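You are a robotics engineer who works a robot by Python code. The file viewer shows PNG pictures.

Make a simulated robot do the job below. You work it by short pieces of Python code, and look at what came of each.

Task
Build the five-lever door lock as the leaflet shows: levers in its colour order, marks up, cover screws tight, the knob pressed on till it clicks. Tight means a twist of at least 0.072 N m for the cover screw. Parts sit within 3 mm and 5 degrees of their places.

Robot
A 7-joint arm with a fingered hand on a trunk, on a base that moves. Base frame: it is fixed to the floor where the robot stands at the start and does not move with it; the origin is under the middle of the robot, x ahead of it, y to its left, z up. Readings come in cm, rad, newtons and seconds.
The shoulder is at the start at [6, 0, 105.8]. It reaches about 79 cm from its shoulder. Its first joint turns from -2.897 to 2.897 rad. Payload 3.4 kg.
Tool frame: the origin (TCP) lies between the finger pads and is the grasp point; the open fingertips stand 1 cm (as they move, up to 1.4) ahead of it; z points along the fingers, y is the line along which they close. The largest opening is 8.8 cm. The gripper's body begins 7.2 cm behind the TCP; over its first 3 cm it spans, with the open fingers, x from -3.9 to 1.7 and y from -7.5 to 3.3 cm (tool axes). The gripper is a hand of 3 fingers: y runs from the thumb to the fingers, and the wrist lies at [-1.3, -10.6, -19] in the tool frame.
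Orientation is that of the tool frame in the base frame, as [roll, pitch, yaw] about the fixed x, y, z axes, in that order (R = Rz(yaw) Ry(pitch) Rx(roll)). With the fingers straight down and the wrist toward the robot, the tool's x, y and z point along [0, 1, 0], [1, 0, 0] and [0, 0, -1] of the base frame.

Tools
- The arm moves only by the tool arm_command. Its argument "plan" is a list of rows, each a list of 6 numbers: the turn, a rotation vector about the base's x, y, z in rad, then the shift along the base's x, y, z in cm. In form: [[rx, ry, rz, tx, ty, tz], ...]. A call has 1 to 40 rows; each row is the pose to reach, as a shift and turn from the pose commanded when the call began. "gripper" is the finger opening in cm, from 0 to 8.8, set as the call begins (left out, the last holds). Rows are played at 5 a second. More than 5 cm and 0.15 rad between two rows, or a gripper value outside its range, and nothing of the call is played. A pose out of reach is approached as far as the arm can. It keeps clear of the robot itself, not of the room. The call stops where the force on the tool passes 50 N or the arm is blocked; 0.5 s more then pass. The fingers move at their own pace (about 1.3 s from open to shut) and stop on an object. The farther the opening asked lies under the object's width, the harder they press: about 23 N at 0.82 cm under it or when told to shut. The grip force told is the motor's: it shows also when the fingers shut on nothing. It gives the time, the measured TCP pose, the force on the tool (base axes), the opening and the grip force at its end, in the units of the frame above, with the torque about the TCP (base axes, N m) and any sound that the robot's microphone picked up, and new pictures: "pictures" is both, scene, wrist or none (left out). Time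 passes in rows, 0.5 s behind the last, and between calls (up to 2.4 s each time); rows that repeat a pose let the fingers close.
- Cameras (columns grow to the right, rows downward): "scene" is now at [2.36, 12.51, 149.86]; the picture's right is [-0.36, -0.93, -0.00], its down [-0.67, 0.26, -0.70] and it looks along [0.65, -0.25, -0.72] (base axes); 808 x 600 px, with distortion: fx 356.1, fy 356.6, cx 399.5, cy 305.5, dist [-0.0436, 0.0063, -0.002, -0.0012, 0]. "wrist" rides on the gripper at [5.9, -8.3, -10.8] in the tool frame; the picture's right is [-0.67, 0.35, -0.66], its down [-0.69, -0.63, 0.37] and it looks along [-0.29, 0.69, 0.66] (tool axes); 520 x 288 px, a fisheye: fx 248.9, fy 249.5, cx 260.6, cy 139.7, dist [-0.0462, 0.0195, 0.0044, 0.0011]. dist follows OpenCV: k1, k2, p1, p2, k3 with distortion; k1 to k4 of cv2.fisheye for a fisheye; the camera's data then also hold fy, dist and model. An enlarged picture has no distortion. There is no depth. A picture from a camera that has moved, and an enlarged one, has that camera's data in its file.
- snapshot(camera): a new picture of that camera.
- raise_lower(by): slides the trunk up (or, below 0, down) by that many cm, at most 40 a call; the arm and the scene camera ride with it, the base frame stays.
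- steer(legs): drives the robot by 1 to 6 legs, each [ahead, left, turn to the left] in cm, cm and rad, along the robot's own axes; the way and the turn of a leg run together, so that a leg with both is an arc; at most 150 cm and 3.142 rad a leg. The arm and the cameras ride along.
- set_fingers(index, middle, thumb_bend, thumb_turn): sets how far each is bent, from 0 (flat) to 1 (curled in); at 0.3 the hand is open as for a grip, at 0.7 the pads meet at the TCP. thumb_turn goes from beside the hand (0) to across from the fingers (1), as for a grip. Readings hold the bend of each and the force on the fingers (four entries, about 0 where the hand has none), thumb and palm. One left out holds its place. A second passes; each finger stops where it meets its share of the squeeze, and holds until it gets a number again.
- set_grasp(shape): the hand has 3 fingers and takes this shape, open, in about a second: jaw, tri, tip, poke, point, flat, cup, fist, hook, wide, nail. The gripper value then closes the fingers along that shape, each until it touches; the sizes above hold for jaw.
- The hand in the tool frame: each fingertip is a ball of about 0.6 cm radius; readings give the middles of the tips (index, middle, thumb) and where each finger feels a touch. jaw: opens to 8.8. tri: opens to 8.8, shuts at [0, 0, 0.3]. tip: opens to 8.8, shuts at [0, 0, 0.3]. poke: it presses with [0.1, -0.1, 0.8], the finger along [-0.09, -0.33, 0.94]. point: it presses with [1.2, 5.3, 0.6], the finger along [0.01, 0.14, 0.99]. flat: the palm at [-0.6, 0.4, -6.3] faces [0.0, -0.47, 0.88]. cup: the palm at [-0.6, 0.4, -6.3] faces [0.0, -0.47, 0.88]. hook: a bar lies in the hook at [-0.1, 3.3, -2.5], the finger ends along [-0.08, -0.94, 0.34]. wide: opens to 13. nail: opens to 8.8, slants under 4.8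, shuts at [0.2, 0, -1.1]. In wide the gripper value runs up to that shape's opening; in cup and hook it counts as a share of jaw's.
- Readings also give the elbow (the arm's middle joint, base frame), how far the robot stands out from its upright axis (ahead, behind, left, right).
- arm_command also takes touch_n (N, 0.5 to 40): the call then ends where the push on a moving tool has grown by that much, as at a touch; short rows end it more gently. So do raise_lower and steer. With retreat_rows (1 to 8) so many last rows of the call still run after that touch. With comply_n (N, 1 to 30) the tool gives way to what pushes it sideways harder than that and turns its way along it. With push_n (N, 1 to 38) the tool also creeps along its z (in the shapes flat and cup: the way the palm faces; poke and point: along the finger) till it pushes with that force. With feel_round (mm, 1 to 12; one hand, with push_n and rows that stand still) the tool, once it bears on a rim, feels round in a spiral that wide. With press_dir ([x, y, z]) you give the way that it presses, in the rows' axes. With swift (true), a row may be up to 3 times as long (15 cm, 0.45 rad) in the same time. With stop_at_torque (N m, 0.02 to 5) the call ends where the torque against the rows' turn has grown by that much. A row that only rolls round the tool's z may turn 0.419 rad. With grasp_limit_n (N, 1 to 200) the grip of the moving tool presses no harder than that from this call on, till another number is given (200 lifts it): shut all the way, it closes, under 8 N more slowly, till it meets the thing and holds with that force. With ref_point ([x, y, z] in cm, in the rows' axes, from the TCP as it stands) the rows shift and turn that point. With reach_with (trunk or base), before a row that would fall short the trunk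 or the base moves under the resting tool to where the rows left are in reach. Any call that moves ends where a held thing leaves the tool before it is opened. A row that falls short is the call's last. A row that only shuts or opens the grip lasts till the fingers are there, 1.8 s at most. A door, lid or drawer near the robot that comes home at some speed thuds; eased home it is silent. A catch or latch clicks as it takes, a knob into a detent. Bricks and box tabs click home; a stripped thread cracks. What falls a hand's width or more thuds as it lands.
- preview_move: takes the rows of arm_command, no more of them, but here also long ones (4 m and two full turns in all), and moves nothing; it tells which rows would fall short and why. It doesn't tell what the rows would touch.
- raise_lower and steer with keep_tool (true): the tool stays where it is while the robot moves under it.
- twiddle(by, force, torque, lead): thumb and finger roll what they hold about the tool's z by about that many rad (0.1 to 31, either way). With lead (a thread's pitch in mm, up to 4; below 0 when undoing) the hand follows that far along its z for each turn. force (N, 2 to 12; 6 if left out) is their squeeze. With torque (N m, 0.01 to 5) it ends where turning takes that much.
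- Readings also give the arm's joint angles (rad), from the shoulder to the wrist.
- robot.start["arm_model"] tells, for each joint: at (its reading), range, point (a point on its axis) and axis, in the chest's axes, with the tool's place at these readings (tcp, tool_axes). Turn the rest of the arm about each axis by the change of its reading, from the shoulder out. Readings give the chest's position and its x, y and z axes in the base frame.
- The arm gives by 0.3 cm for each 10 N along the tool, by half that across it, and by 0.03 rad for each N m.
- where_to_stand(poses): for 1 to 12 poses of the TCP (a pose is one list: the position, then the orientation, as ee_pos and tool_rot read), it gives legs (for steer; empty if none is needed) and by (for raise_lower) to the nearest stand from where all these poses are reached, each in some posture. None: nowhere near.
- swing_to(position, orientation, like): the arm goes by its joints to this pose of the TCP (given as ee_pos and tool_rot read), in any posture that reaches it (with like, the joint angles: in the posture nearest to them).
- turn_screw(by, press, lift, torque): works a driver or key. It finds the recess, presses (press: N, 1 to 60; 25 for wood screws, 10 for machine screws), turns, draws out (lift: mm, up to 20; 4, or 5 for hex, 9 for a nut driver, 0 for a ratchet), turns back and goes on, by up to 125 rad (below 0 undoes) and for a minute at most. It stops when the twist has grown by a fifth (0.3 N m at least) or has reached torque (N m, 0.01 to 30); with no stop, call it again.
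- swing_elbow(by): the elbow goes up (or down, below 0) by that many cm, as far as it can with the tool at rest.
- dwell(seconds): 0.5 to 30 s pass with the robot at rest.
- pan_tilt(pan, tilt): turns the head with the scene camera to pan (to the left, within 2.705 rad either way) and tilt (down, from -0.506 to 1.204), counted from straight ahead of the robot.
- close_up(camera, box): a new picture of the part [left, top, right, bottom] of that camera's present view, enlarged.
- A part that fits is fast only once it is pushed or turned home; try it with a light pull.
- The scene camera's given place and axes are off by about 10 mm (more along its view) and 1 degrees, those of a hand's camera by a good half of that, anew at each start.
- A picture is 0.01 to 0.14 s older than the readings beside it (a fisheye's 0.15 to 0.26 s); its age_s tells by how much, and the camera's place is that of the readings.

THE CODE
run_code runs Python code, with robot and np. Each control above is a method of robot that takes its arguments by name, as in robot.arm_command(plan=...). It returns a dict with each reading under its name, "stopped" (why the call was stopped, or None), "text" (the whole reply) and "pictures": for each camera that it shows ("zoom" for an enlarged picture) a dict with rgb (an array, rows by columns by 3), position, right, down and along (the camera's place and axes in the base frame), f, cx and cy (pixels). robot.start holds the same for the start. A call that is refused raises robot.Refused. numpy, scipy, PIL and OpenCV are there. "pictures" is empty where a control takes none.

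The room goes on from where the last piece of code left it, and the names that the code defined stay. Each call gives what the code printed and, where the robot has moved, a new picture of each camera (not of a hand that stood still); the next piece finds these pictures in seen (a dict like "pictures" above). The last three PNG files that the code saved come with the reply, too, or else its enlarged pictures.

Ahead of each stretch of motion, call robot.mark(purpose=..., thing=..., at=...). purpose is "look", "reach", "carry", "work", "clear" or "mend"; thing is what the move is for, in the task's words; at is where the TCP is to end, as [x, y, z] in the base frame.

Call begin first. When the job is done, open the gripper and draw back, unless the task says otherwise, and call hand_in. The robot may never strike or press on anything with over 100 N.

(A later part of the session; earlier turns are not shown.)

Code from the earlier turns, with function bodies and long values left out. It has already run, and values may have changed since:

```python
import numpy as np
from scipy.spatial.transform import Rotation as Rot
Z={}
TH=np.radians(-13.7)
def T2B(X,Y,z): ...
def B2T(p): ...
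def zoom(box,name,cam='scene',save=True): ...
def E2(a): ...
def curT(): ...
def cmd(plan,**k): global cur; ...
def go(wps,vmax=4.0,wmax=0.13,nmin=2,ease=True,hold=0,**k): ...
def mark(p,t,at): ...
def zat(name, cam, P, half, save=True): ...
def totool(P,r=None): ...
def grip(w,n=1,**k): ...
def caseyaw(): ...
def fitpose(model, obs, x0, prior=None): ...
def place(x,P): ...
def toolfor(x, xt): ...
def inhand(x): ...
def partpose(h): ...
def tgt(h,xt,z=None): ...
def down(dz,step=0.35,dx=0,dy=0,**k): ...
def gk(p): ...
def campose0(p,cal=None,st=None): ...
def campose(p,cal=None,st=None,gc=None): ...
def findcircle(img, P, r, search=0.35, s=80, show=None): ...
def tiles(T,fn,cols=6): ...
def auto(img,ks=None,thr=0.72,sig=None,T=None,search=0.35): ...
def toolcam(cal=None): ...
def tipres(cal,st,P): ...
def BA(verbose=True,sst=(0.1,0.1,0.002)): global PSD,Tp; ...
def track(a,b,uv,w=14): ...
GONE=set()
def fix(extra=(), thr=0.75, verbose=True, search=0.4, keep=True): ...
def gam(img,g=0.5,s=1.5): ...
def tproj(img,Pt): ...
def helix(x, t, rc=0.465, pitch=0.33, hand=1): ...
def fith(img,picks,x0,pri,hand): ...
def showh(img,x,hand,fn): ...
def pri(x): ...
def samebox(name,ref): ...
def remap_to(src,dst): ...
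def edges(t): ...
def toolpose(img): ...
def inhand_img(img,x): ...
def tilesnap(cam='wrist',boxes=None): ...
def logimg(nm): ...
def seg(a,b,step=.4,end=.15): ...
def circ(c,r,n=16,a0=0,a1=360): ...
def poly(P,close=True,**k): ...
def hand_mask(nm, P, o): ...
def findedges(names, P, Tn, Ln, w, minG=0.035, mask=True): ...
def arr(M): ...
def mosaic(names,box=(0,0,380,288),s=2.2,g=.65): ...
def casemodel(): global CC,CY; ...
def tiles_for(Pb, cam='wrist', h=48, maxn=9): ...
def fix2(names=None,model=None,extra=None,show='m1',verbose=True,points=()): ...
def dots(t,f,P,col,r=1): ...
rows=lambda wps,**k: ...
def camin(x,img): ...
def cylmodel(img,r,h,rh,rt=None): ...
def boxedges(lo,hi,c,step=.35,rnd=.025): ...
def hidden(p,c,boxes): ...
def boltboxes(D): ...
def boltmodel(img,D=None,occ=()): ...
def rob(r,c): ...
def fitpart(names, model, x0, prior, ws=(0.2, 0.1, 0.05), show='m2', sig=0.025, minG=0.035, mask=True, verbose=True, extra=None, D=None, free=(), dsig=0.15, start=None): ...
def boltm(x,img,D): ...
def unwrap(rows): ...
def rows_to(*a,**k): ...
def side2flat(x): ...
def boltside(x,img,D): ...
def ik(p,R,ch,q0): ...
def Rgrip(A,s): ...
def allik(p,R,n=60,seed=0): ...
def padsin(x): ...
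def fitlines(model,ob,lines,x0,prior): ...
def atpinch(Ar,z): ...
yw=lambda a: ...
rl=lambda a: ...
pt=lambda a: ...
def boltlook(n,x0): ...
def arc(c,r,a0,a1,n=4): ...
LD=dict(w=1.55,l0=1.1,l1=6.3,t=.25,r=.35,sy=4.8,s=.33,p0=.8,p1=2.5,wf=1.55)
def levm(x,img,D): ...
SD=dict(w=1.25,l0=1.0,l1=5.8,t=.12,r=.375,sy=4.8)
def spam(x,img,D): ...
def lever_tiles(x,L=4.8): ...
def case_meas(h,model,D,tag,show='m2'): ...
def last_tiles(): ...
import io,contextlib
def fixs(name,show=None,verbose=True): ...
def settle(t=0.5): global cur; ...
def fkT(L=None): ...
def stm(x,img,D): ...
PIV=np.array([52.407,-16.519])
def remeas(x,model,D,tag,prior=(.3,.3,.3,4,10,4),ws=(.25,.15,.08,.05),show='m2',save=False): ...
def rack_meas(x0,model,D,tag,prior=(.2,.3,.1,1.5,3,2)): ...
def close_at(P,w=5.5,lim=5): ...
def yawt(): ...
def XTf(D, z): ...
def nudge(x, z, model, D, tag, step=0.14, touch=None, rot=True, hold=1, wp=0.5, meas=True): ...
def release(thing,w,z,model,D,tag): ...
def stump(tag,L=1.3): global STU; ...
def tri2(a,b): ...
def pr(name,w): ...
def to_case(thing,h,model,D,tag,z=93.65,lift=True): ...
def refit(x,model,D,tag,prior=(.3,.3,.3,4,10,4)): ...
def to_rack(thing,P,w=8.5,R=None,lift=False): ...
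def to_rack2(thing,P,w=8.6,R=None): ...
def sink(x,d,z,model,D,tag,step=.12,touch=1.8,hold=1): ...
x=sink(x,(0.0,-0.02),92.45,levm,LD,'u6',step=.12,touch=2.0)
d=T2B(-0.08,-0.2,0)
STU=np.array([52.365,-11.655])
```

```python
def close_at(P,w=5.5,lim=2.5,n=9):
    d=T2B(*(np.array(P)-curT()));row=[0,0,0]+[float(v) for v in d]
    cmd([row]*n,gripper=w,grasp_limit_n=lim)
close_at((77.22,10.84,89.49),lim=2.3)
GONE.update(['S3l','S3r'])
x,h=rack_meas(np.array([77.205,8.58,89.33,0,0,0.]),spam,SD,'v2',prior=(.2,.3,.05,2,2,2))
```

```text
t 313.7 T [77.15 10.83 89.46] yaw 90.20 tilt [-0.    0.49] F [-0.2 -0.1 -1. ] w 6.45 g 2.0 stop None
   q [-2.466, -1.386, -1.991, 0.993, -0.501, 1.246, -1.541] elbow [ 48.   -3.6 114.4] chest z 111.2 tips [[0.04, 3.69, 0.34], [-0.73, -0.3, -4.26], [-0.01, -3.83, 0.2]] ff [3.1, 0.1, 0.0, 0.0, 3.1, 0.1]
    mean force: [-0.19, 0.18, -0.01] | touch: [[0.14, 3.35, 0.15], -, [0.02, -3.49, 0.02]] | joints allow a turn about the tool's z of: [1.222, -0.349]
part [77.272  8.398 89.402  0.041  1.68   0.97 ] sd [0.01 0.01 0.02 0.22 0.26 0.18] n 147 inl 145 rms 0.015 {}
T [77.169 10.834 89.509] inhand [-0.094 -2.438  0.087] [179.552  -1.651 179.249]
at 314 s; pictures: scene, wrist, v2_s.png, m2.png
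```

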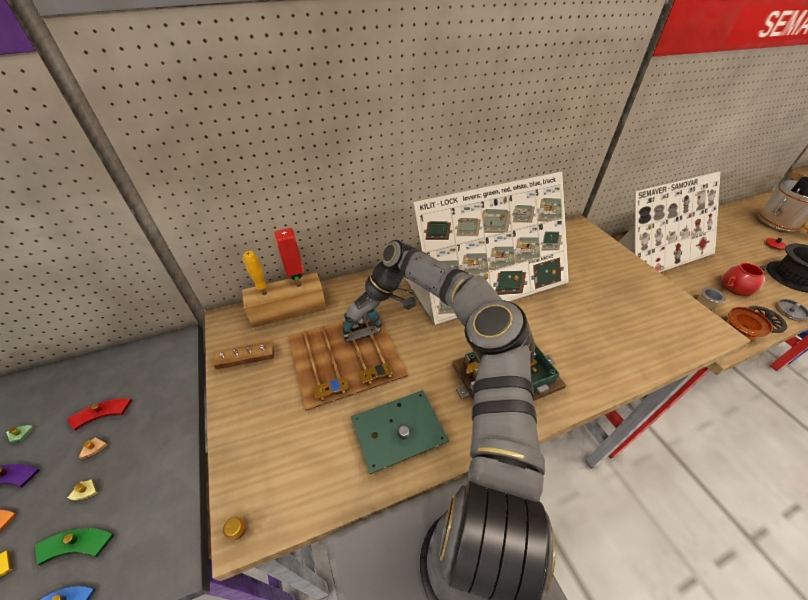

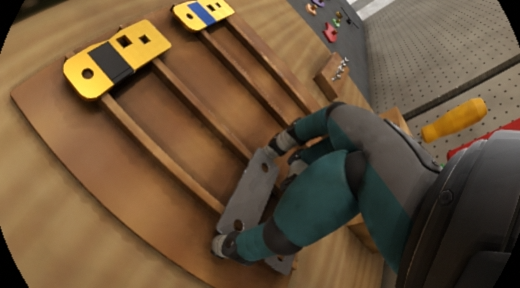

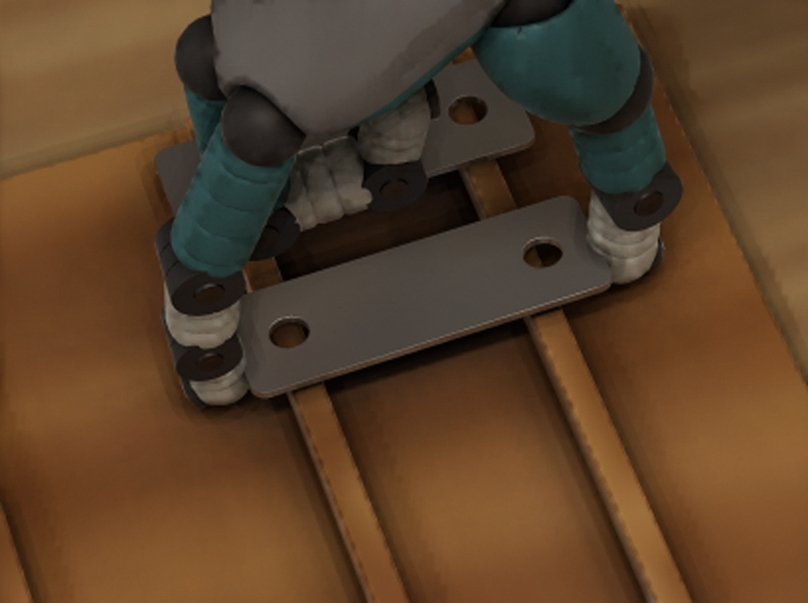

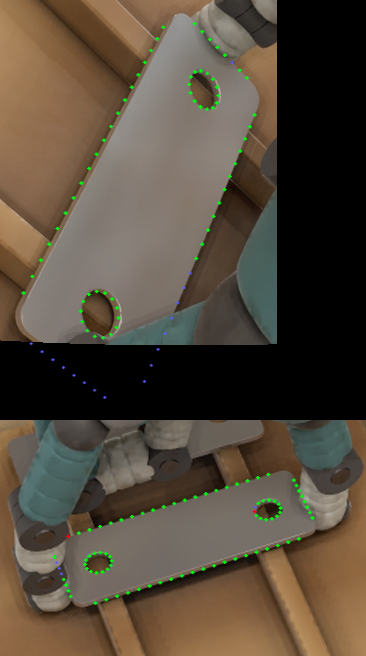

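```python
mark('carry','spacer',tgt(h,XTf(SD,92.3))[0])
go([(curT()+[0,0,1.3],None)],vmax=0.9,hold=2)
x,h=rack_meas(partpose(h),spam,SD,'v3',prior=(.2,.2,.3,3,5,2))
```

```text
t 314.6 T [77.198 10.76  90.71 ] yaw 90.20 tilt [-0.12  0.49] F [0.2 0.1 0.6] w 6.45 g 2.8 stop None
   q [-2.464, -1.365, -1.981, 0.997, -0.496, 1.264, -1.529] elbow [ 48.  -4. 115.] chest z 111.2 tips [[0.04, 3.69, 0.34], [-0.73, -0.3, -4.26], [-0.01, -3.83, 0.2]] ff [3.1, 0.0, 0.0, 0.1, 3.1, 0.1]
    mean force: [-0.23, 0.39, 0.06] | touch: [[0.06, 3.34, 0.03], -, [0.02, -3.47, -0.05]] | joints allow a turn about the tool's z of: [1.222, -0.349]
part [77.229  8.39  90.712 -1.712  1.428 -0.51 ] sd [0.01 0.01 0.02 0.21 0.27 0.18] n 142 inl 127 rms 0.016 {}
T [77.201 10.842 90.615] inhand [-0.018 -2.451 -0.116] [ 177.855   -1.315 -179.257]
at 315 s; pictures: scene, wrist, v3_s.png, m2.png
```

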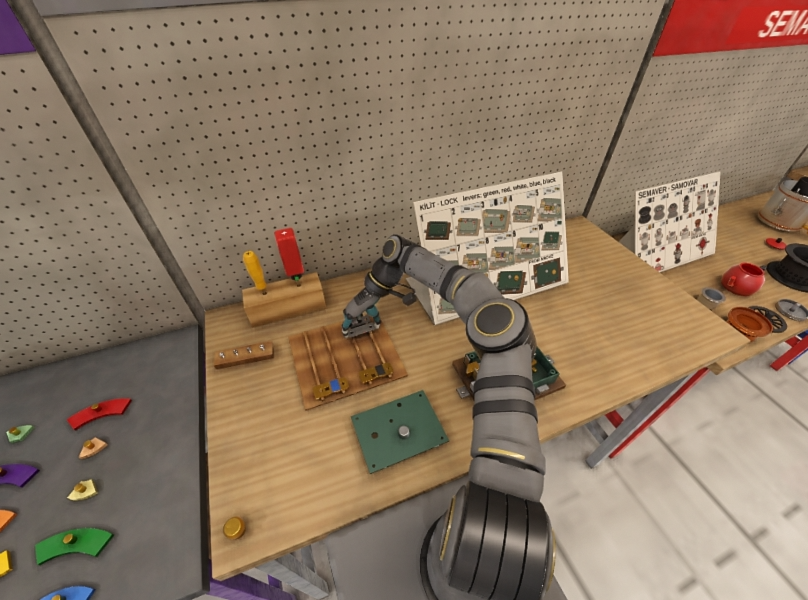

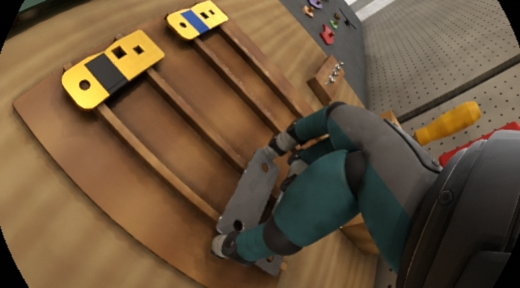

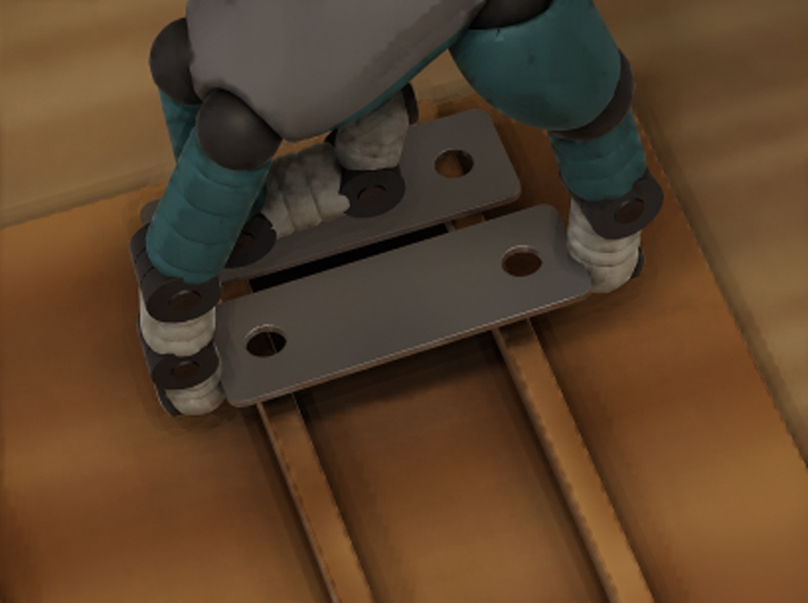

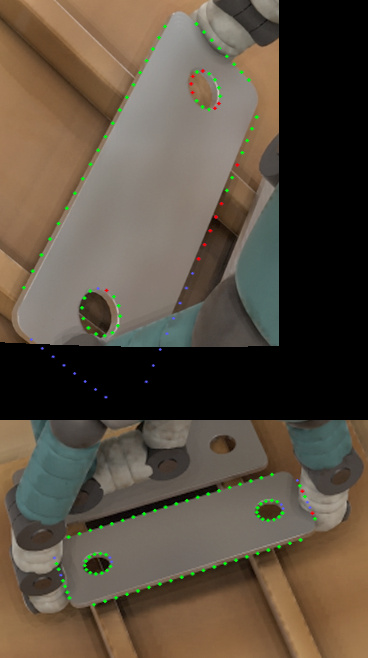

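```python
x=to_case('spacer',h,spam,SD,'v4',lift=False,z=93.62)
```

```text
t 319.3 T [ 52.187 -14.029  93.72 ] yaw 90.89 tilt [1.29 1.77] F [-0.1 -0.3 -0.5] w 6.45 g 2.1 stop None
   q [-1.417, -1.143, -1.908, 1.609, -0.478, 1.475, -2.005] elbow [ 25.5 -14.4 121. ] chest z 111.05 tips [[0.04, 3.69, 0.34], [-0.73, -0.3, -4.26], [-0.01, -3.83, 0.2]] ff [3.0, 0.1, 0.0, 0.1, 3.0, 0.0]
    mean force: [-0.01, -0.01, -0.33] | touch: [[0.07, 3.33, 0.13], -, [0.04, -3.46, -0.02]] | joints allow a turn about the tool's z of: [2.269, -1.571]
fix2 n 95 inl 95 rms 0.011 T [ 52.25  -14.045  93.744] read [ 52.187 -14.029  93.72 ] yaw 91.03 g [-0.01 -0.01 -0.03] [-0.06  0.04  0.04]
fixs n 195 inl 187 rms 0.008 g [-0.01  0.03 -0.02] [ 0.05  0.02 -0.01]
part [ 52.418 -16.443  93.682   0.133   4.717   1.201] sd [0.01 0.01 0.01 0.19 0.33 0.15] n 128 inl 108 rms 0.016 {}
stump hole [ 52.319 -11.669  93.693] err piv [0.011 0.076] err stump [-0.046 -0.014] fk [ 52.309 -13.989  93.81 ]
at 319 s; pictures: scene, wrist, m2.png
```

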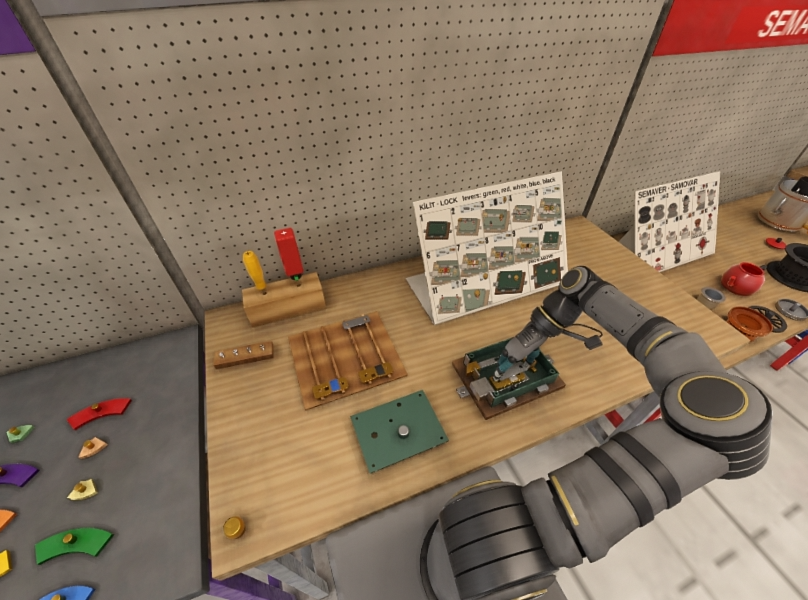

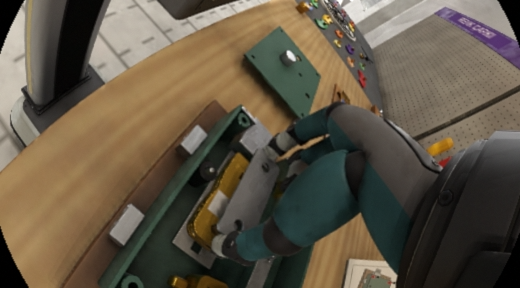

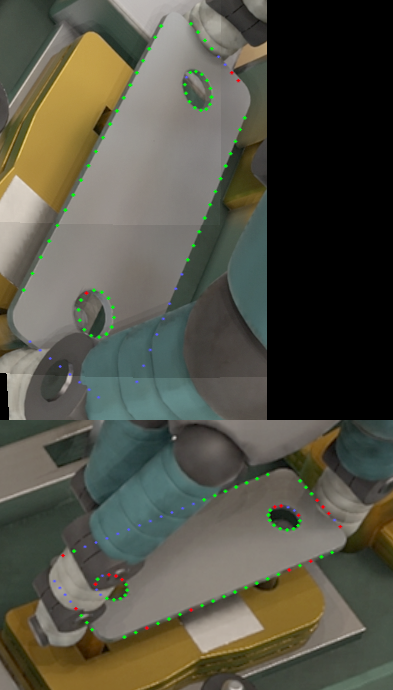

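```python
def refit(x,model,D,tag,prior=(.3,.3,.3,4,10,4),starts=None):
    L=last_tiles();L=[n for n in L if n[0]=='t' and n[1].isdigit() and '_' in n and n.split('_')[1].isdigit()];m=max(int(k[1:].split('_')[0]) for k in L);nm=[n for n in L if n.startswith('t%d_'%m)]+[tag+'_c']
    res=[]
    for d in starts or [(0,0,0,0,0,0),(-.06,-.03,.12,-1.5,0,0),(.04,0,-.08,0,0,0),(0,0,.12,-1,-2,0),(-.08,-.05,.06,0,-2,0),(.06,0,.06,0,0,0),(-.06,0,-.06,0,0,0),(-.1,-.05,.15,-1.5,0,-1)]:
        b=io.StringIO()
        with contextlib.redirect_stdout(b): y=fitpart(nm,model,x,list(prior),D=D,ws=(.1,.07,.05),start=x+d,show=None)
        s=b.getvalue();n=int(s.split('inl ')[1].split()[0]);r=float(s.split('rms ')[1].split()[0]);res.append((n*(1-(r/.035)**2),y,n,r))
    res.sort(key=lambda r:-r[0]);print([(r[2],r[3],r[1].round(2).tolist()) for r in res[:4]])
    x=fitpart(nm,model,x,list(prior),D=D,ws=(.05,),start=res[0][1])
    s=place(x,np.array([0,D['sy'],0]));print('stump hole',s.round(3),'err piv',(x[:2]-PIV).round(3),'err stump',(s[:2]-STU).round(3));return x
x=refit(x,spam,SD,'v4')
```

```text
[(109, 0.016, [52.41, -16.45, 93.7, -0.02, 4.7, 1.16]), (109, 0.016, [52.42, -16.46, 93.69, 0.19, 4.84, 1.31]), (112, 0.017, [52.42, -16.44, 93.67, 0.24, 4.73, 1.25]), (108, 0.016, [52.42, -16.45, 93.69, 0.06, 4.68, 1.19])]
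part [ 52.414 -16.449  93.694   0.023   4.684   1.167] sd [0.01 0.01 0.01 0.19 0.33 0.15] n 125 inl 107 rms 0.016 {}
stump hole [ 52.317 -11.675  93.696] err piv [0.007 0.07 ] err stump [-0.048 -0.02 ]
at 319 s; pictures: m2.png
```

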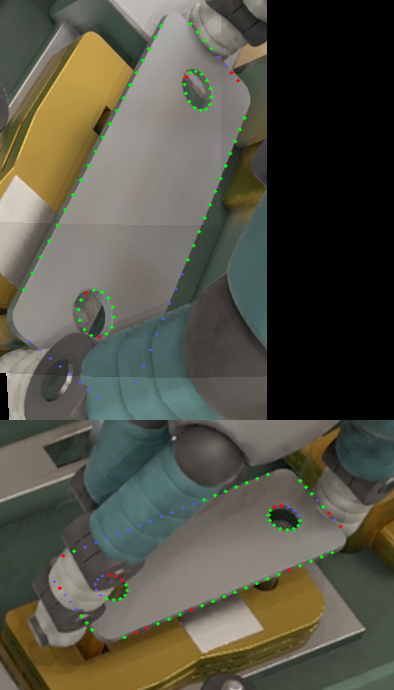

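```python
L=last_tiles();L=[n for n in L if n[0]=='t' and n[1].isdigit() and n.split('_')[1].isdigit()];m=max(int(k[1:].split('_')[0]) for k in L);nm=[n for n in L if n.startswith('t%d_'%m)]+['v4_c']
y,D_=fitpart(nm,spam,x,[.3,.3,.3,4,10,4],D=dict(SD,r=.375,w=1.25,sy=4.8,t=.15,l0=1.0,l1=5.8),free=('r','w','sy','t'),ws=(.1,.07,.05),dsig=.04)
s=place(y,np.array([0,D_['sy'],0]));print(y[:2]-PIV,s[:2]-STU,s[2])
```

```text
part [ 52.418 -16.445  93.708   0.159   1.629   1.298] sd [0.01 0.01 0.03 0.18 0.98 0.14] n 127 inl 119 rms 0.017 {'r': 0.348, 'w': 1.193, 'sy': 4.779, 't': 0.089}
[0.011 0.074] [-0.055 -0.012] 93.72164378898943
at 319 s; pictures: m2.png
```

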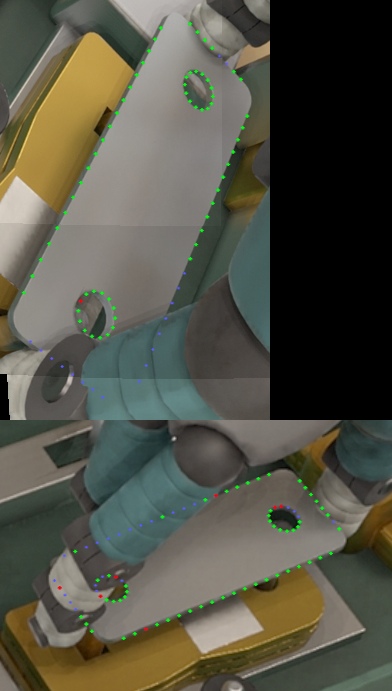

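```python
x=nudge(x,92.8,spam,SD,'v5',step=.12,touch=1.5,hold=2)
```

```text
t 321.6 T [ 52.345 -14.001  92.84 ] yaw 90.43 tilt [1.36 1.88] F [-0.4 -0.5 -0.8] w 6.45 g 2.2 stop None
   q [-1.417, -1.157, -1.92, 1.611, -0.489, 1.456, -2.004] elbow [ 25.4 -14.4 120.8] chest z 111.05 tips [[0.04, 3.69, 0.34], [-0.73, -0.3, -4.26], [-0.01, -3.83, 0.2]] ff [2.9, 0.1, 0.0, 0.0, 3.0, 0.0]
    mean force: [0.07, 0.2, -0.32] | touch: [[0.08, 3.28, 0.13], -, [-0.01, -3.47, -0.03]] | joints allow a turn about the tool's z of: [2.269, -1.571]
asked [ 0.021 -0.024 -0.894] dyaw -0.66 fk [-0.009 -0.106 -0.826]
fix2 n 94 inl 94 rms 0.011 T [ 52.356 -14.016  92.921] read [ 52.345 -14.001  92.84 ] yaw 90.53 g [ 0.13 -0.01 -0.02] [0.11 0.07 0.03]
fixs n 191 inl 191 rms 0.008 g [ 0.01  0.03 -0.01] [ 0.05 -0.01  0.  ]
part [ 52.412 -16.458  92.926  -0.019   2.641   0.469] sd [0.01 0.01 0.01 0.18 0.34 0.14] n 131 inl 121 rms 0.016 {}
stump hole [ 52.372 -11.683  92.924] err piv [0.005 0.061] err stump [ 0.007 -0.028] fk [ 52.3   -14.095  92.984]
at 322 s; pictures: scene, wrist, m2.png
```

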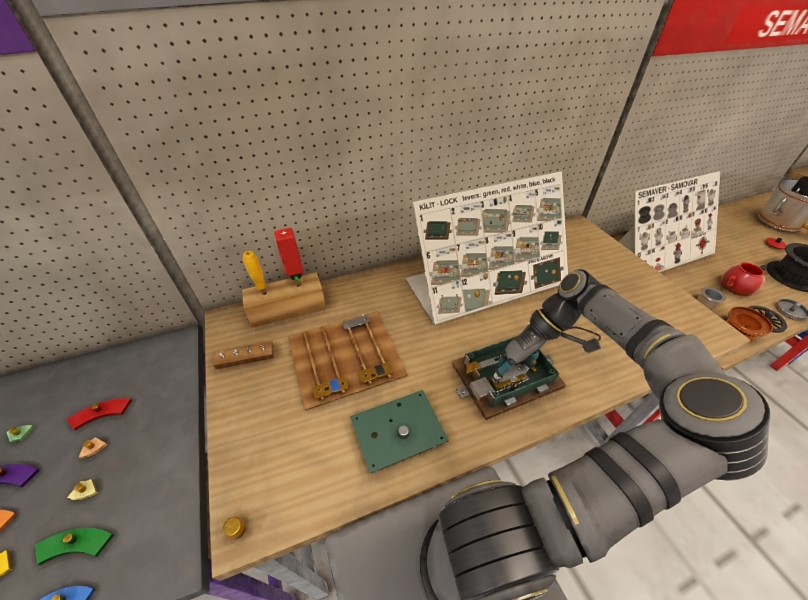

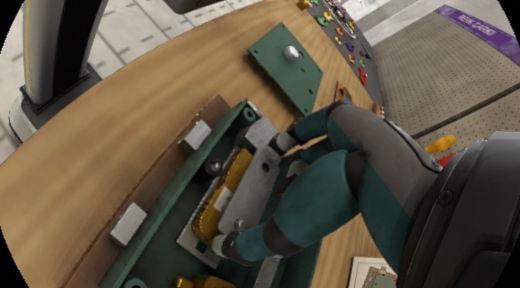

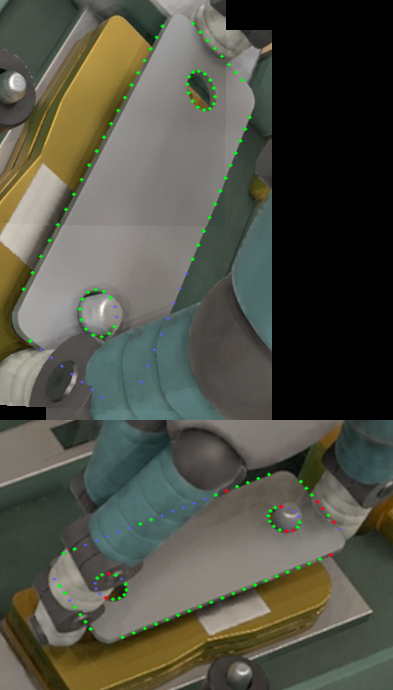

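```python
x=sink(x,(0.0,0.0),92.35,spam,SD,'v6',step=.1,touch=1.5,hold=2)
zoom([225,135,305,215],'v6_w','wrist')
```

```text
t 323.8 T [ 52.317 -13.926  92.37 ] yaw 90.43 tilt [1.36 1.88] F [-0.2 -0.  -0.3] w 6.45 g 2.0 stop None
   q [-1.422, -1.168, -1.929, 1.609, -0.497, 1.447, -2.007] elbow [ 25.1 -14.5 120.4] chest z 111.05 tips [[0.04, 3.69, 0.34], [-0.73, -0.3, -4.26], [-0.01, -3.83, 0.2]] ff [3.0, 0.0, 0.0, 0.0, 3.0, 0.0]
    mean force: [-0.08, -0.1, -0.04] | touch: [[0.08, 3.24, 0.14], -, [0.01, -3.48, 0.01]] | joints allow a turn about the tool's z of: [2.269, -1.571]
asked [ 0.     0.    -0.576] fk [ 0.053 -0.011 -0.576]
fix2 n 98 inl 98 rms 0.011 T [ 52.377 -14.039  92.356] read [ 52.317 -13.926  92.37 ] yaw 90.49 g [0.05 0.   0.01] [0.01 0.12 0.04]
fixs n 188 inl 186 rms 0.008 g [ 0.02  0.04 -0.  ] [ 0.05 -0.02  0.02]
part [ 52.459 -16.482  92.284   0.955   1.845   0.883] sd [0.01 0.01 0.01 0.17 0.37 0.13] n 129 inl 121 rms 0.015 {}
stump hole [ 52.388 -11.708  92.363] err piv [0.052 0.037] err stump [ 0.023 -0.053] fk [ 52.353 -14.106  92.409]
at 324 s; pictures: scene, wrist, m2.png, v6_w.png
```

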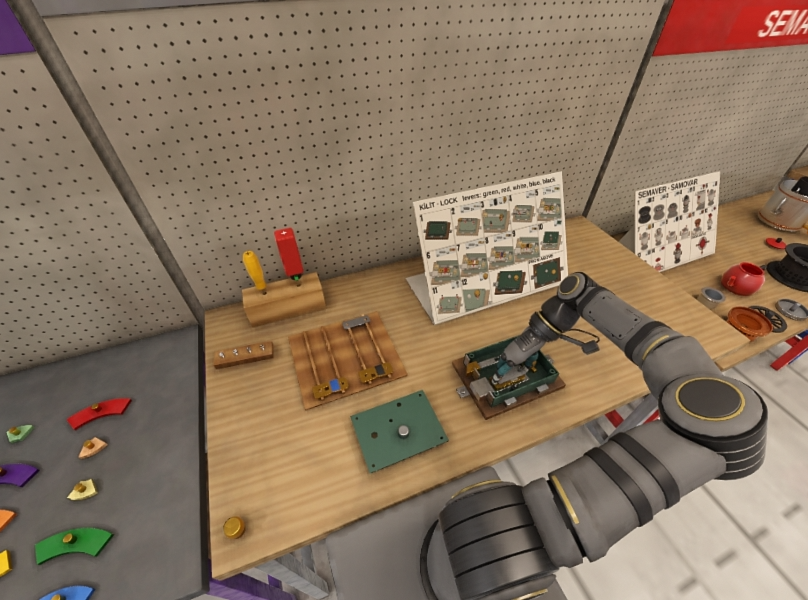

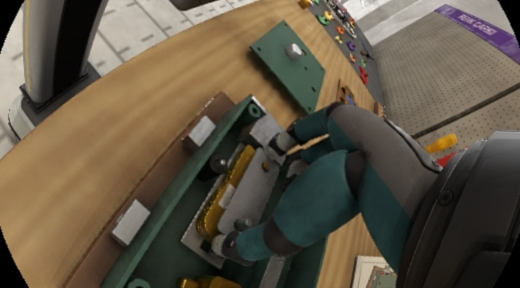

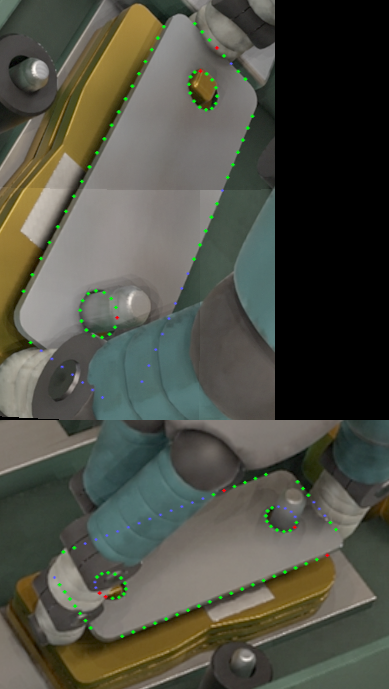

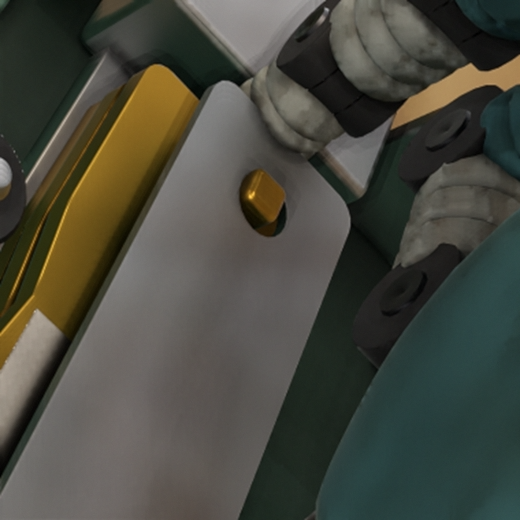

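```python
xs3=release('spacer',7.35,91.42,spam,SD,'v7')
zoom([190,130,310,288],'v7_w','wrist')
print(stump('st7',L=0.6))
```

```text
t 325.3 T [ 52.299 -13.981  92.37 ] yaw 90.43 tilt [1.36 1.88] F [ 0.6 -1.2  0.6] w 7.35 g 0.0 stop None
   q [-1.422, -1.168, -1.929, 1.609, -0.497, 1.449, -2.009] elbow [ 25.1 -14.5 120.4] chest z 111.05 tips [[-0.03, 4.12, 0.41], [-0.7, -0.37, -4.07], [0.03, -4.32, 0.23]] ff [1.4, 0.0, 0.0, 0.0, 0.0, 0.1]
    mean force: [0.07, -0.5, -0.16] | touch: [[0.34, 4.6, 0.83], -, -] | joints allow a turn about the tool's z of: [2.269, -1.571]
fix2 n 86 inl 86 rms 0.012 T [ 52.312 -14.108  92.341] read [ 52.299 -13.981  92.37 ] yaw 90.49 g [0.04 0.01 0.02] [-0.03  0.12  0.03]
fixs n 186 inl 184 rms 0.007 g [ 0.01  0.02 -0.01] [ 0.05 -0.01  0.  ]
part [ 52.376 -16.477  91.462  -0.37    3.64    0.827] sd [0.01 0.01 0.01 0.17 0.33 0.13] n 134 inl 118 rms 0.015 {}
stump hole [ 52.305 -11.703  91.431] err piv [-0.031  0.042] err stump [-0.06  -0.048] fk [ 52.32  -14.093  92.418]
part [ 52.356 -11.648  92.62   -0.001  -0.001   0.018] sd [0.01 0.02 0.01 0.1  0.1  0.5 ] n 14 inl 14 rms 0.005 {}
[ 52.356 -11.648]
at 325 s; pictures: scene, wrist, m2.png, v7_w.png, m1.png
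```

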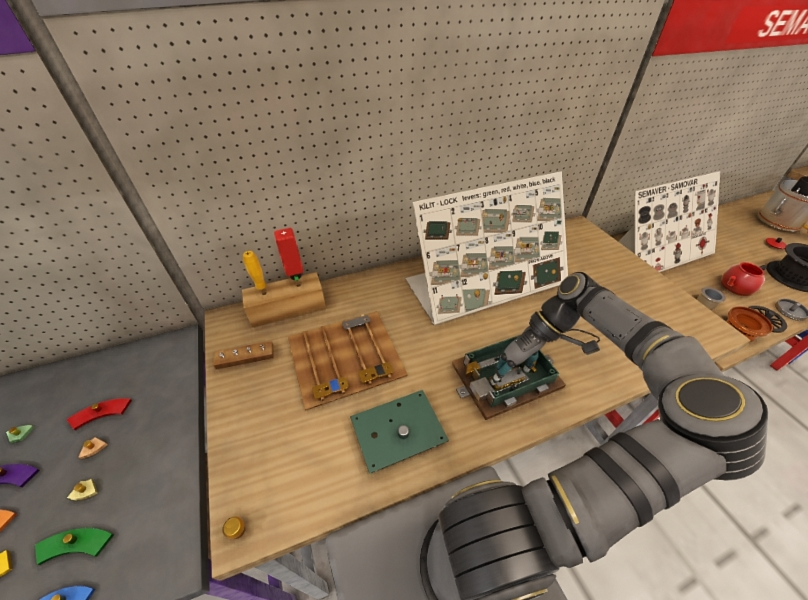

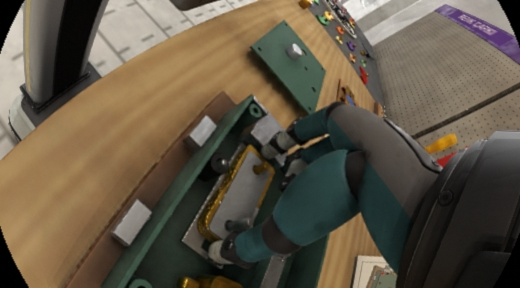

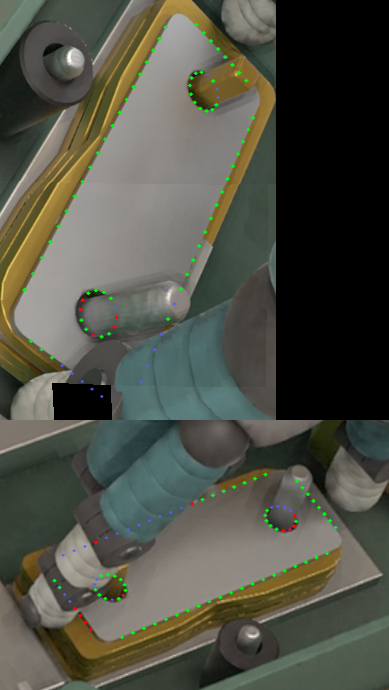

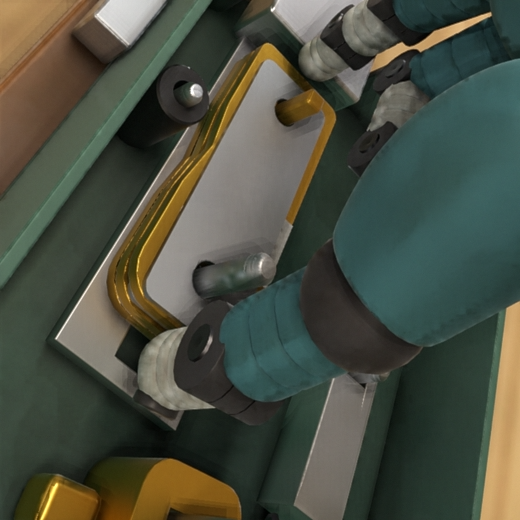

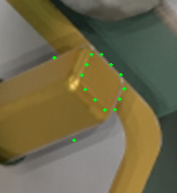

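```python
STU=np.array([52.36,-11.655])
c=curT();mark('clear','spacer',c+[0,-.15,2.4])
go([(c+[0,-.15,0.4],None),(c+[0,-.15,2.4],None)],vmax=1.5)
to_rack2('blue lever',(65.24,21.42,89.52))
zat('b1_s','scene',(65.2,21.4,89.5),32)
```

```text
t 326.3 T [ 52.38  -14.229  94.66 ] yaw 90.60 tilt [1.36 1.65] F [ 1.   0.5 -0.6] w 7.24 g 0.0 stop None
   q [-1.412, -1.134, -1.89, 1.597, -0.469, 1.492, -1.993] elbow [ 25.3 -14.  121.4] chest z 111.05 tips [[-0.02, 4.19, 0.29], [-0.71, -0.3, -3.96], [0.03, -4.32, 0.23]] ff [0.0, 0.0, 0.0, 0.0, 0.0, 0.0]
    joints allow a turn about the tool's z of: [2.269, -1.571]
t 330.3 T [65.199 21.473 89.82 ] yaw 89.69 tilt [-0.06  0.26] F [-0.2 -0.8  0.3] w 8.17 g 0.1 stop None
   q [-2.279, -1.079, -1.997, 1.826, -0.424, 0.742, -1.281] elbow [ 43.6  -5.7 122.5] chest z 111.1 tips [[0.03, 4.78, 0.33], [-0.71, -0.3, -3.96], [-0.06, -4.98, 0.17]] ff [0.0, 0.0, 0.0, 0.0, 0.1, 0.0]
    mean force: [0.15, 0.03, -0.36] | joints allow a turn about the tool's z of: [1.047, -2.443]
fix [('cBL', 0.5), ('cFL', 0.3), ('cbig', 0.4), ('Bp', 0.6)] T [65.17  21.466 89.789] read [65.199 21.473 89.82 ] yaw 89.67 sd [0.02 0.02 0.01]
fk [65.13  21.469 89.874] tips [65.167 26.247 89.478] [65.201 16.486 89.6  ]
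at 330 s; pictures: scene, wrist, b1_s.png
```

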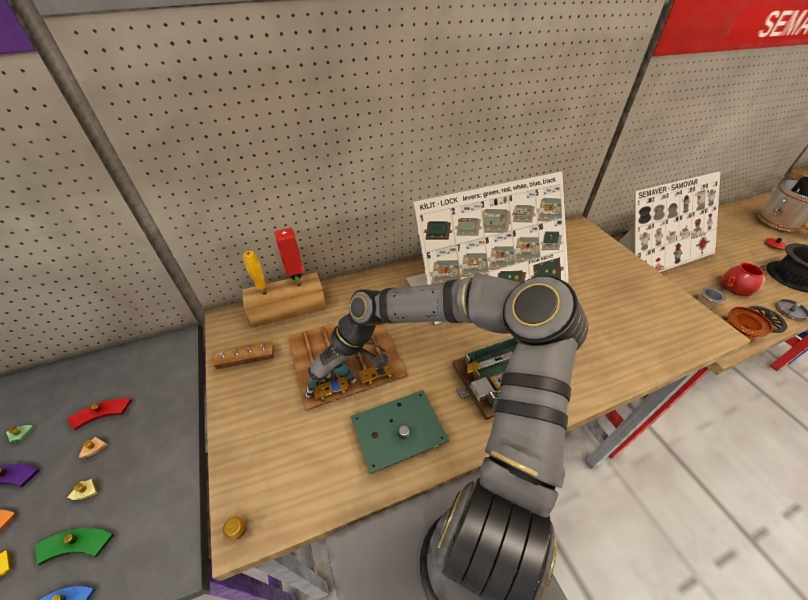

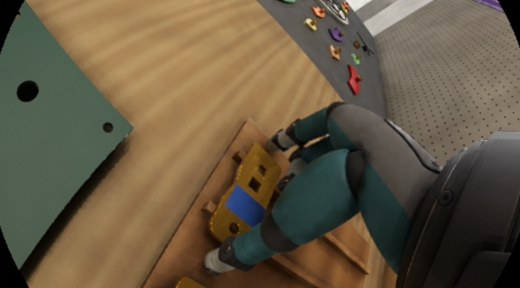

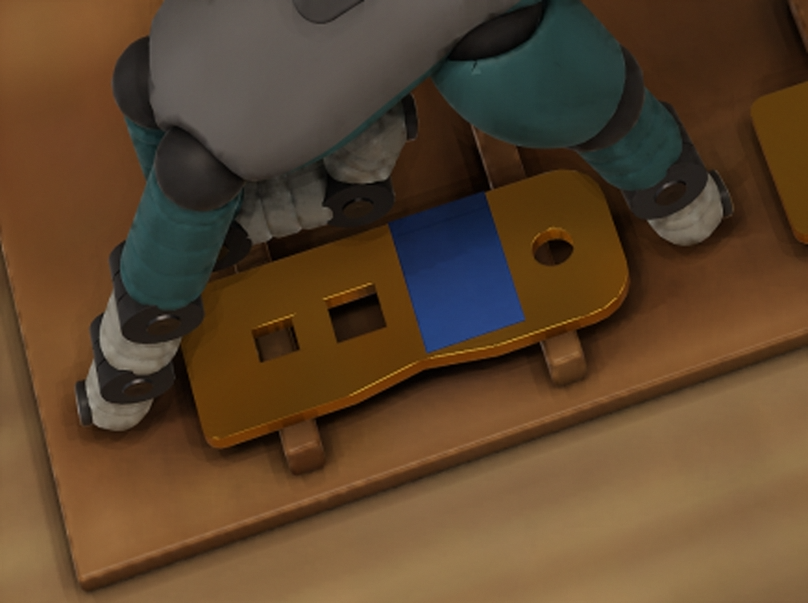

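```python
close_at((65.23,21.42,89.51),w=6.0,lim=3.3,n=8)
GONE.add('Bp')
x,h=rack_meas(np.array([65.21,18.85,89.35,0,0,0.]),levm,LD,'b2',prior=(.2,.3,.05,2,2,2))
```

```text
t 332.0 T [65.158 21.432 89.55 ] yaw 89.69 tilt [-0.06  0.26] F [-0.3 -0.3  1.5] w 6.99 g 3.1 stop None
   q [-2.279, -1.082, -2.0, 1.824, -0.428, 0.742, -1.285] elbow [ 44.1  -5.8 122. ] chest z 111.1 tips [[0.03, 4.11, 0.36], [-0.76, -0.3, -4.43], [0.03, -4.16, 0.17]] ff [3.0, 0.1, 0.0, 0.0, 3.3, 0.0]
    mean force: [-0.25, -0.38, 0.77] | touch: [[-0.01, 3.69, 0.22], -, [0.07, -3.72, 0.13]] | joints allow a turn about the tool's z of: [1.047, -2.443]
part [65.197 18.788 89.375 -0.189  0.241 -0.054] sd [0.01 0.   0.01 0.17 0.29 0.13] n 150 inl 149 rms 0.011 {}
T [65.205 21.355 89.6  ] inhand [-0.007 -2.567  0.216] [179.619  -0.151 179.735]
at 332 s; pictures: scene, wrist, b2_s.png, m2.png
```

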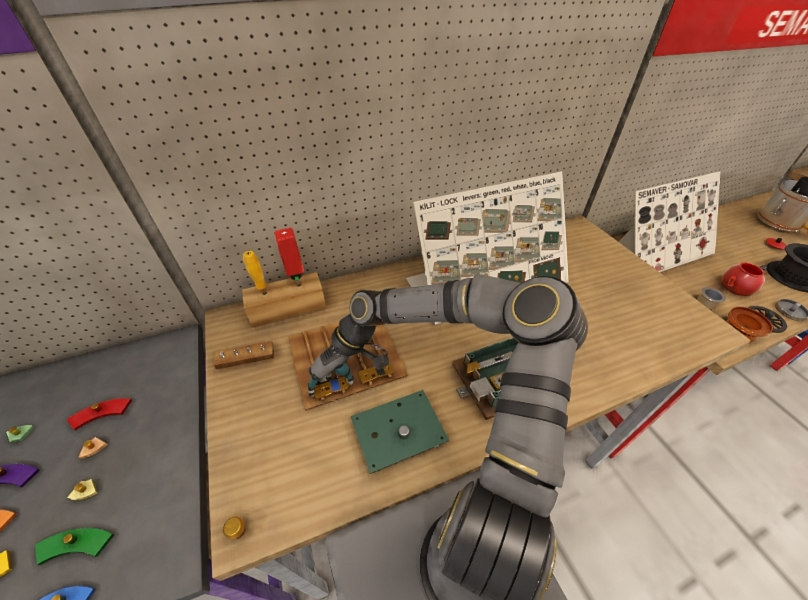

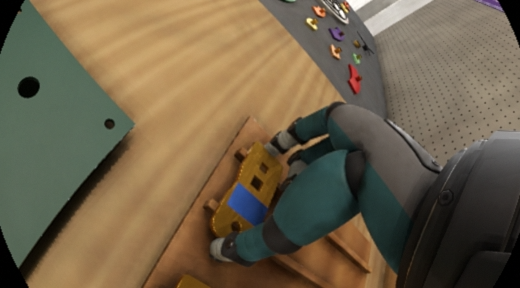

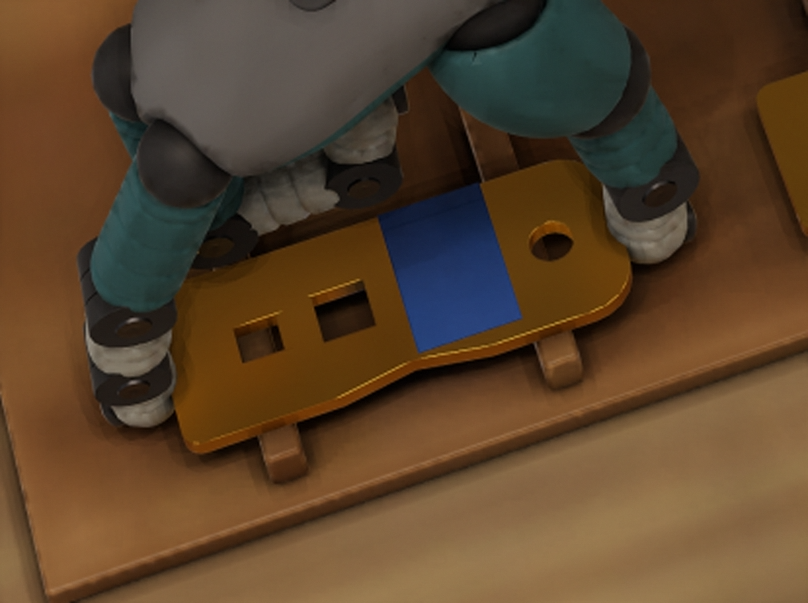

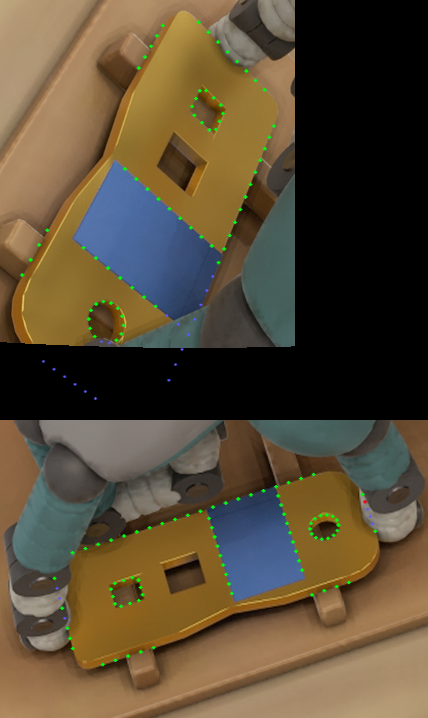

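```python
mark('carry','blue lever',tgt(h,XTf(LD,92.3))[0])
go([(curT()+[0,0,1.3],None)],vmax=0.9,hold=2)
x,h=rack_meas(partpose(h),levm,LD,'b3',prior=(.2,.2,.3,3,5,2))
```

```text
t 333.0 T [65.256 21.239 90.83 ] yaw 89.69 tilt [-0.06  0.26] F [-0.2 -0.6 -0.3] w 7.0 g 3.1 stop None
   q [-2.264, -1.061, -1.974, 1.829, -0.415, 0.763, -1.276] elbow [ 43.3  -6.1 122.6] chest z 111.1 tips [[0.03, 4.11, 0.36], [-0.76, -0.3, -4.43], [-0.07, -4.16, 0.27]] ff [3.2, 0.0, 0.0, 0.1, 3.1, 0.1]
    mean force: [0.09, 0.42, -0.09] | touch: [[-0.07, 3.74, 0.2], -, [0.01, -3.7, 0.08]] | joints allow a turn about the tool's z of: [1.047, -2.443]
part [65.21  18.76  90.414 -0.106  0.872 -0.042] sd [0.01 0.   0.02 0.19 0.31 0.15] n 150 inl 139 rms 0.016 {}
T [65.17  21.297 90.718] inhand [-0.055 -2.538  0.293] [179.66   -0.807 179.709]
at 333 s; pictures: scene, wrist, b3_s.png, m2.png
```

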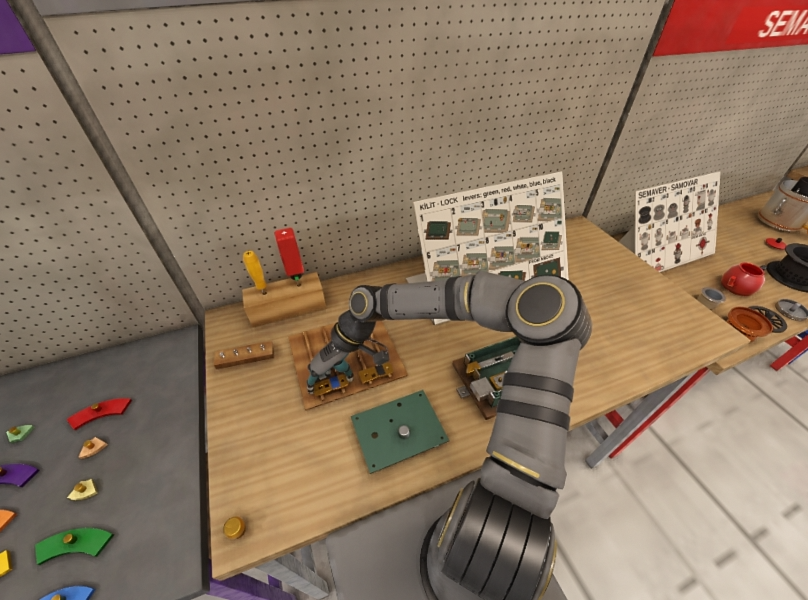

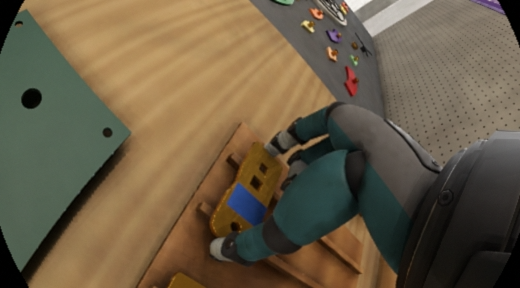

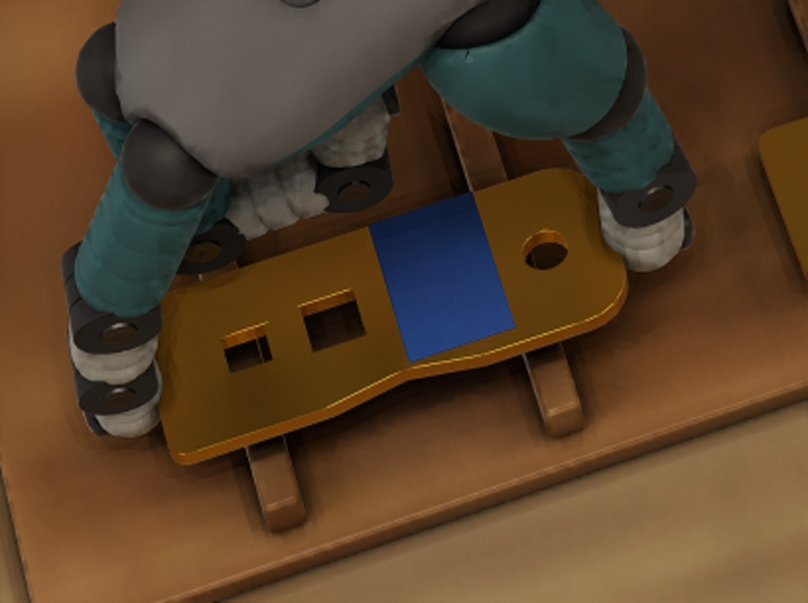

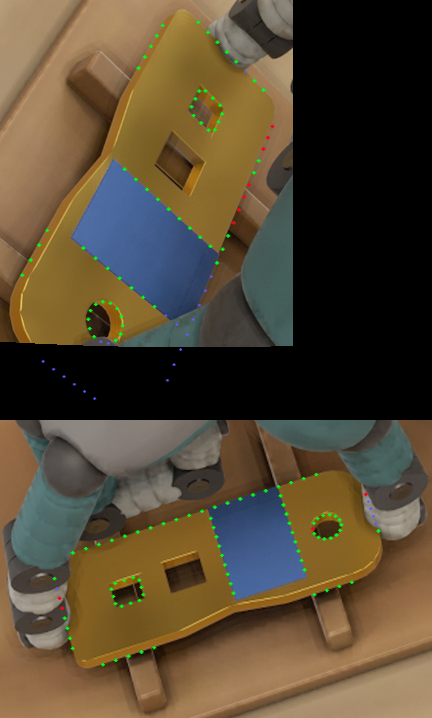

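```python
def wrist_groups():
    G={}
    for n in Z:
        if n[0]=='t' and n[1].isdigit() and '_' in n and n.split('_')[1].isdigit() and Z[n]['cam']=='wrist': G.setdefault(int(n[1:].split('_')[0]),[]).append(n)
    return [G[k] for k in sorted(G)]
def inhand_w(names,h0,model,D):
    e,R=toolpose(names[0]);x0=np.r_[B2T(e+R@h0[0]),Rot.from_matrix(E2(-TH)@R@h0[1]).as_euler('xyz',degrees=True)]
    y=fitpart(names,model,x0,[.015,.03,.3,3,3,.3],D=D,ws=(.12,.08,.05),show=None,verbose=False);hh=inhand_img(names[0],y)
    print('pivot',hh[0].round(3),'stump',(hh[0]+hh[1]@[0,D['sy'],0]).round(3),Rot.from_matrix(hh[1]).as_euler('xyz',degrees=True).round(1));return hh
h0=(np.array([-0.007,-2.567,0.216]),Rot.from_euler('xyz',[179.619,-0.151,179.735],degrees=True).as_matrix())
for g in wrist_groups()[-2:]: hh=inhand_w(g,h0,levm,LD)
```

```text
pivot [-0.009 -2.569  0.209] stump [0.012 2.221 0.243] [179.6  -0.6 179.8]
pivot [-0.008 -2.558  0.27 ] stump [0.014 2.232 0.301] [179.6  -1.9 179.7]
at 333 s; pictures: none, as the robot has not moved
```

```python
grip(6.0,n=2,grasp_limit_n=4.6) if False else cmd([[0.]*6]*2,grasp_limit_n=4.6)
fix(verbose=False)
g=lever_tiles(partpose(hh));hh=inhand_w(g,hh,levm,LD)
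```

```text
t 333.7 T [65.264 21.252 90.85 ] yaw 89.69 tilt [-0.06  0.26] F [ 0.5  0.1 -0.6] w 7.07 g 4.9 stop None
   q [-2.264, -1.059, -1.974, 1.829, -0.415, 0.763, -1.276] elbow [ 43.3  -6.1 122.6] chest z 111.1 tips [[0.03, 4.11, 0.36], [-0.66, -0.17, -4.69], [-0.07, -4.16, 0.27]] ff [4.2, 0.0, 0.0, 0.0, 4.1, 0.0]
    mean force: [-0.15, 0.13, -0.39] | touch: [[0.05, 3.73, 0.26], -, [0.05, -3.77, 0.18]] | joints allow a turn about the tool's z of: [1.047, -2.443]
pivot [-0.014 -2.56   0.312] stump [-0.004  2.23   0.332] [179.8  -1.8 179.9]
at 334 s; pictures: scene, wrist, 1357_zoom.png, 1358_zoom.png, 1360_zoom.png
```

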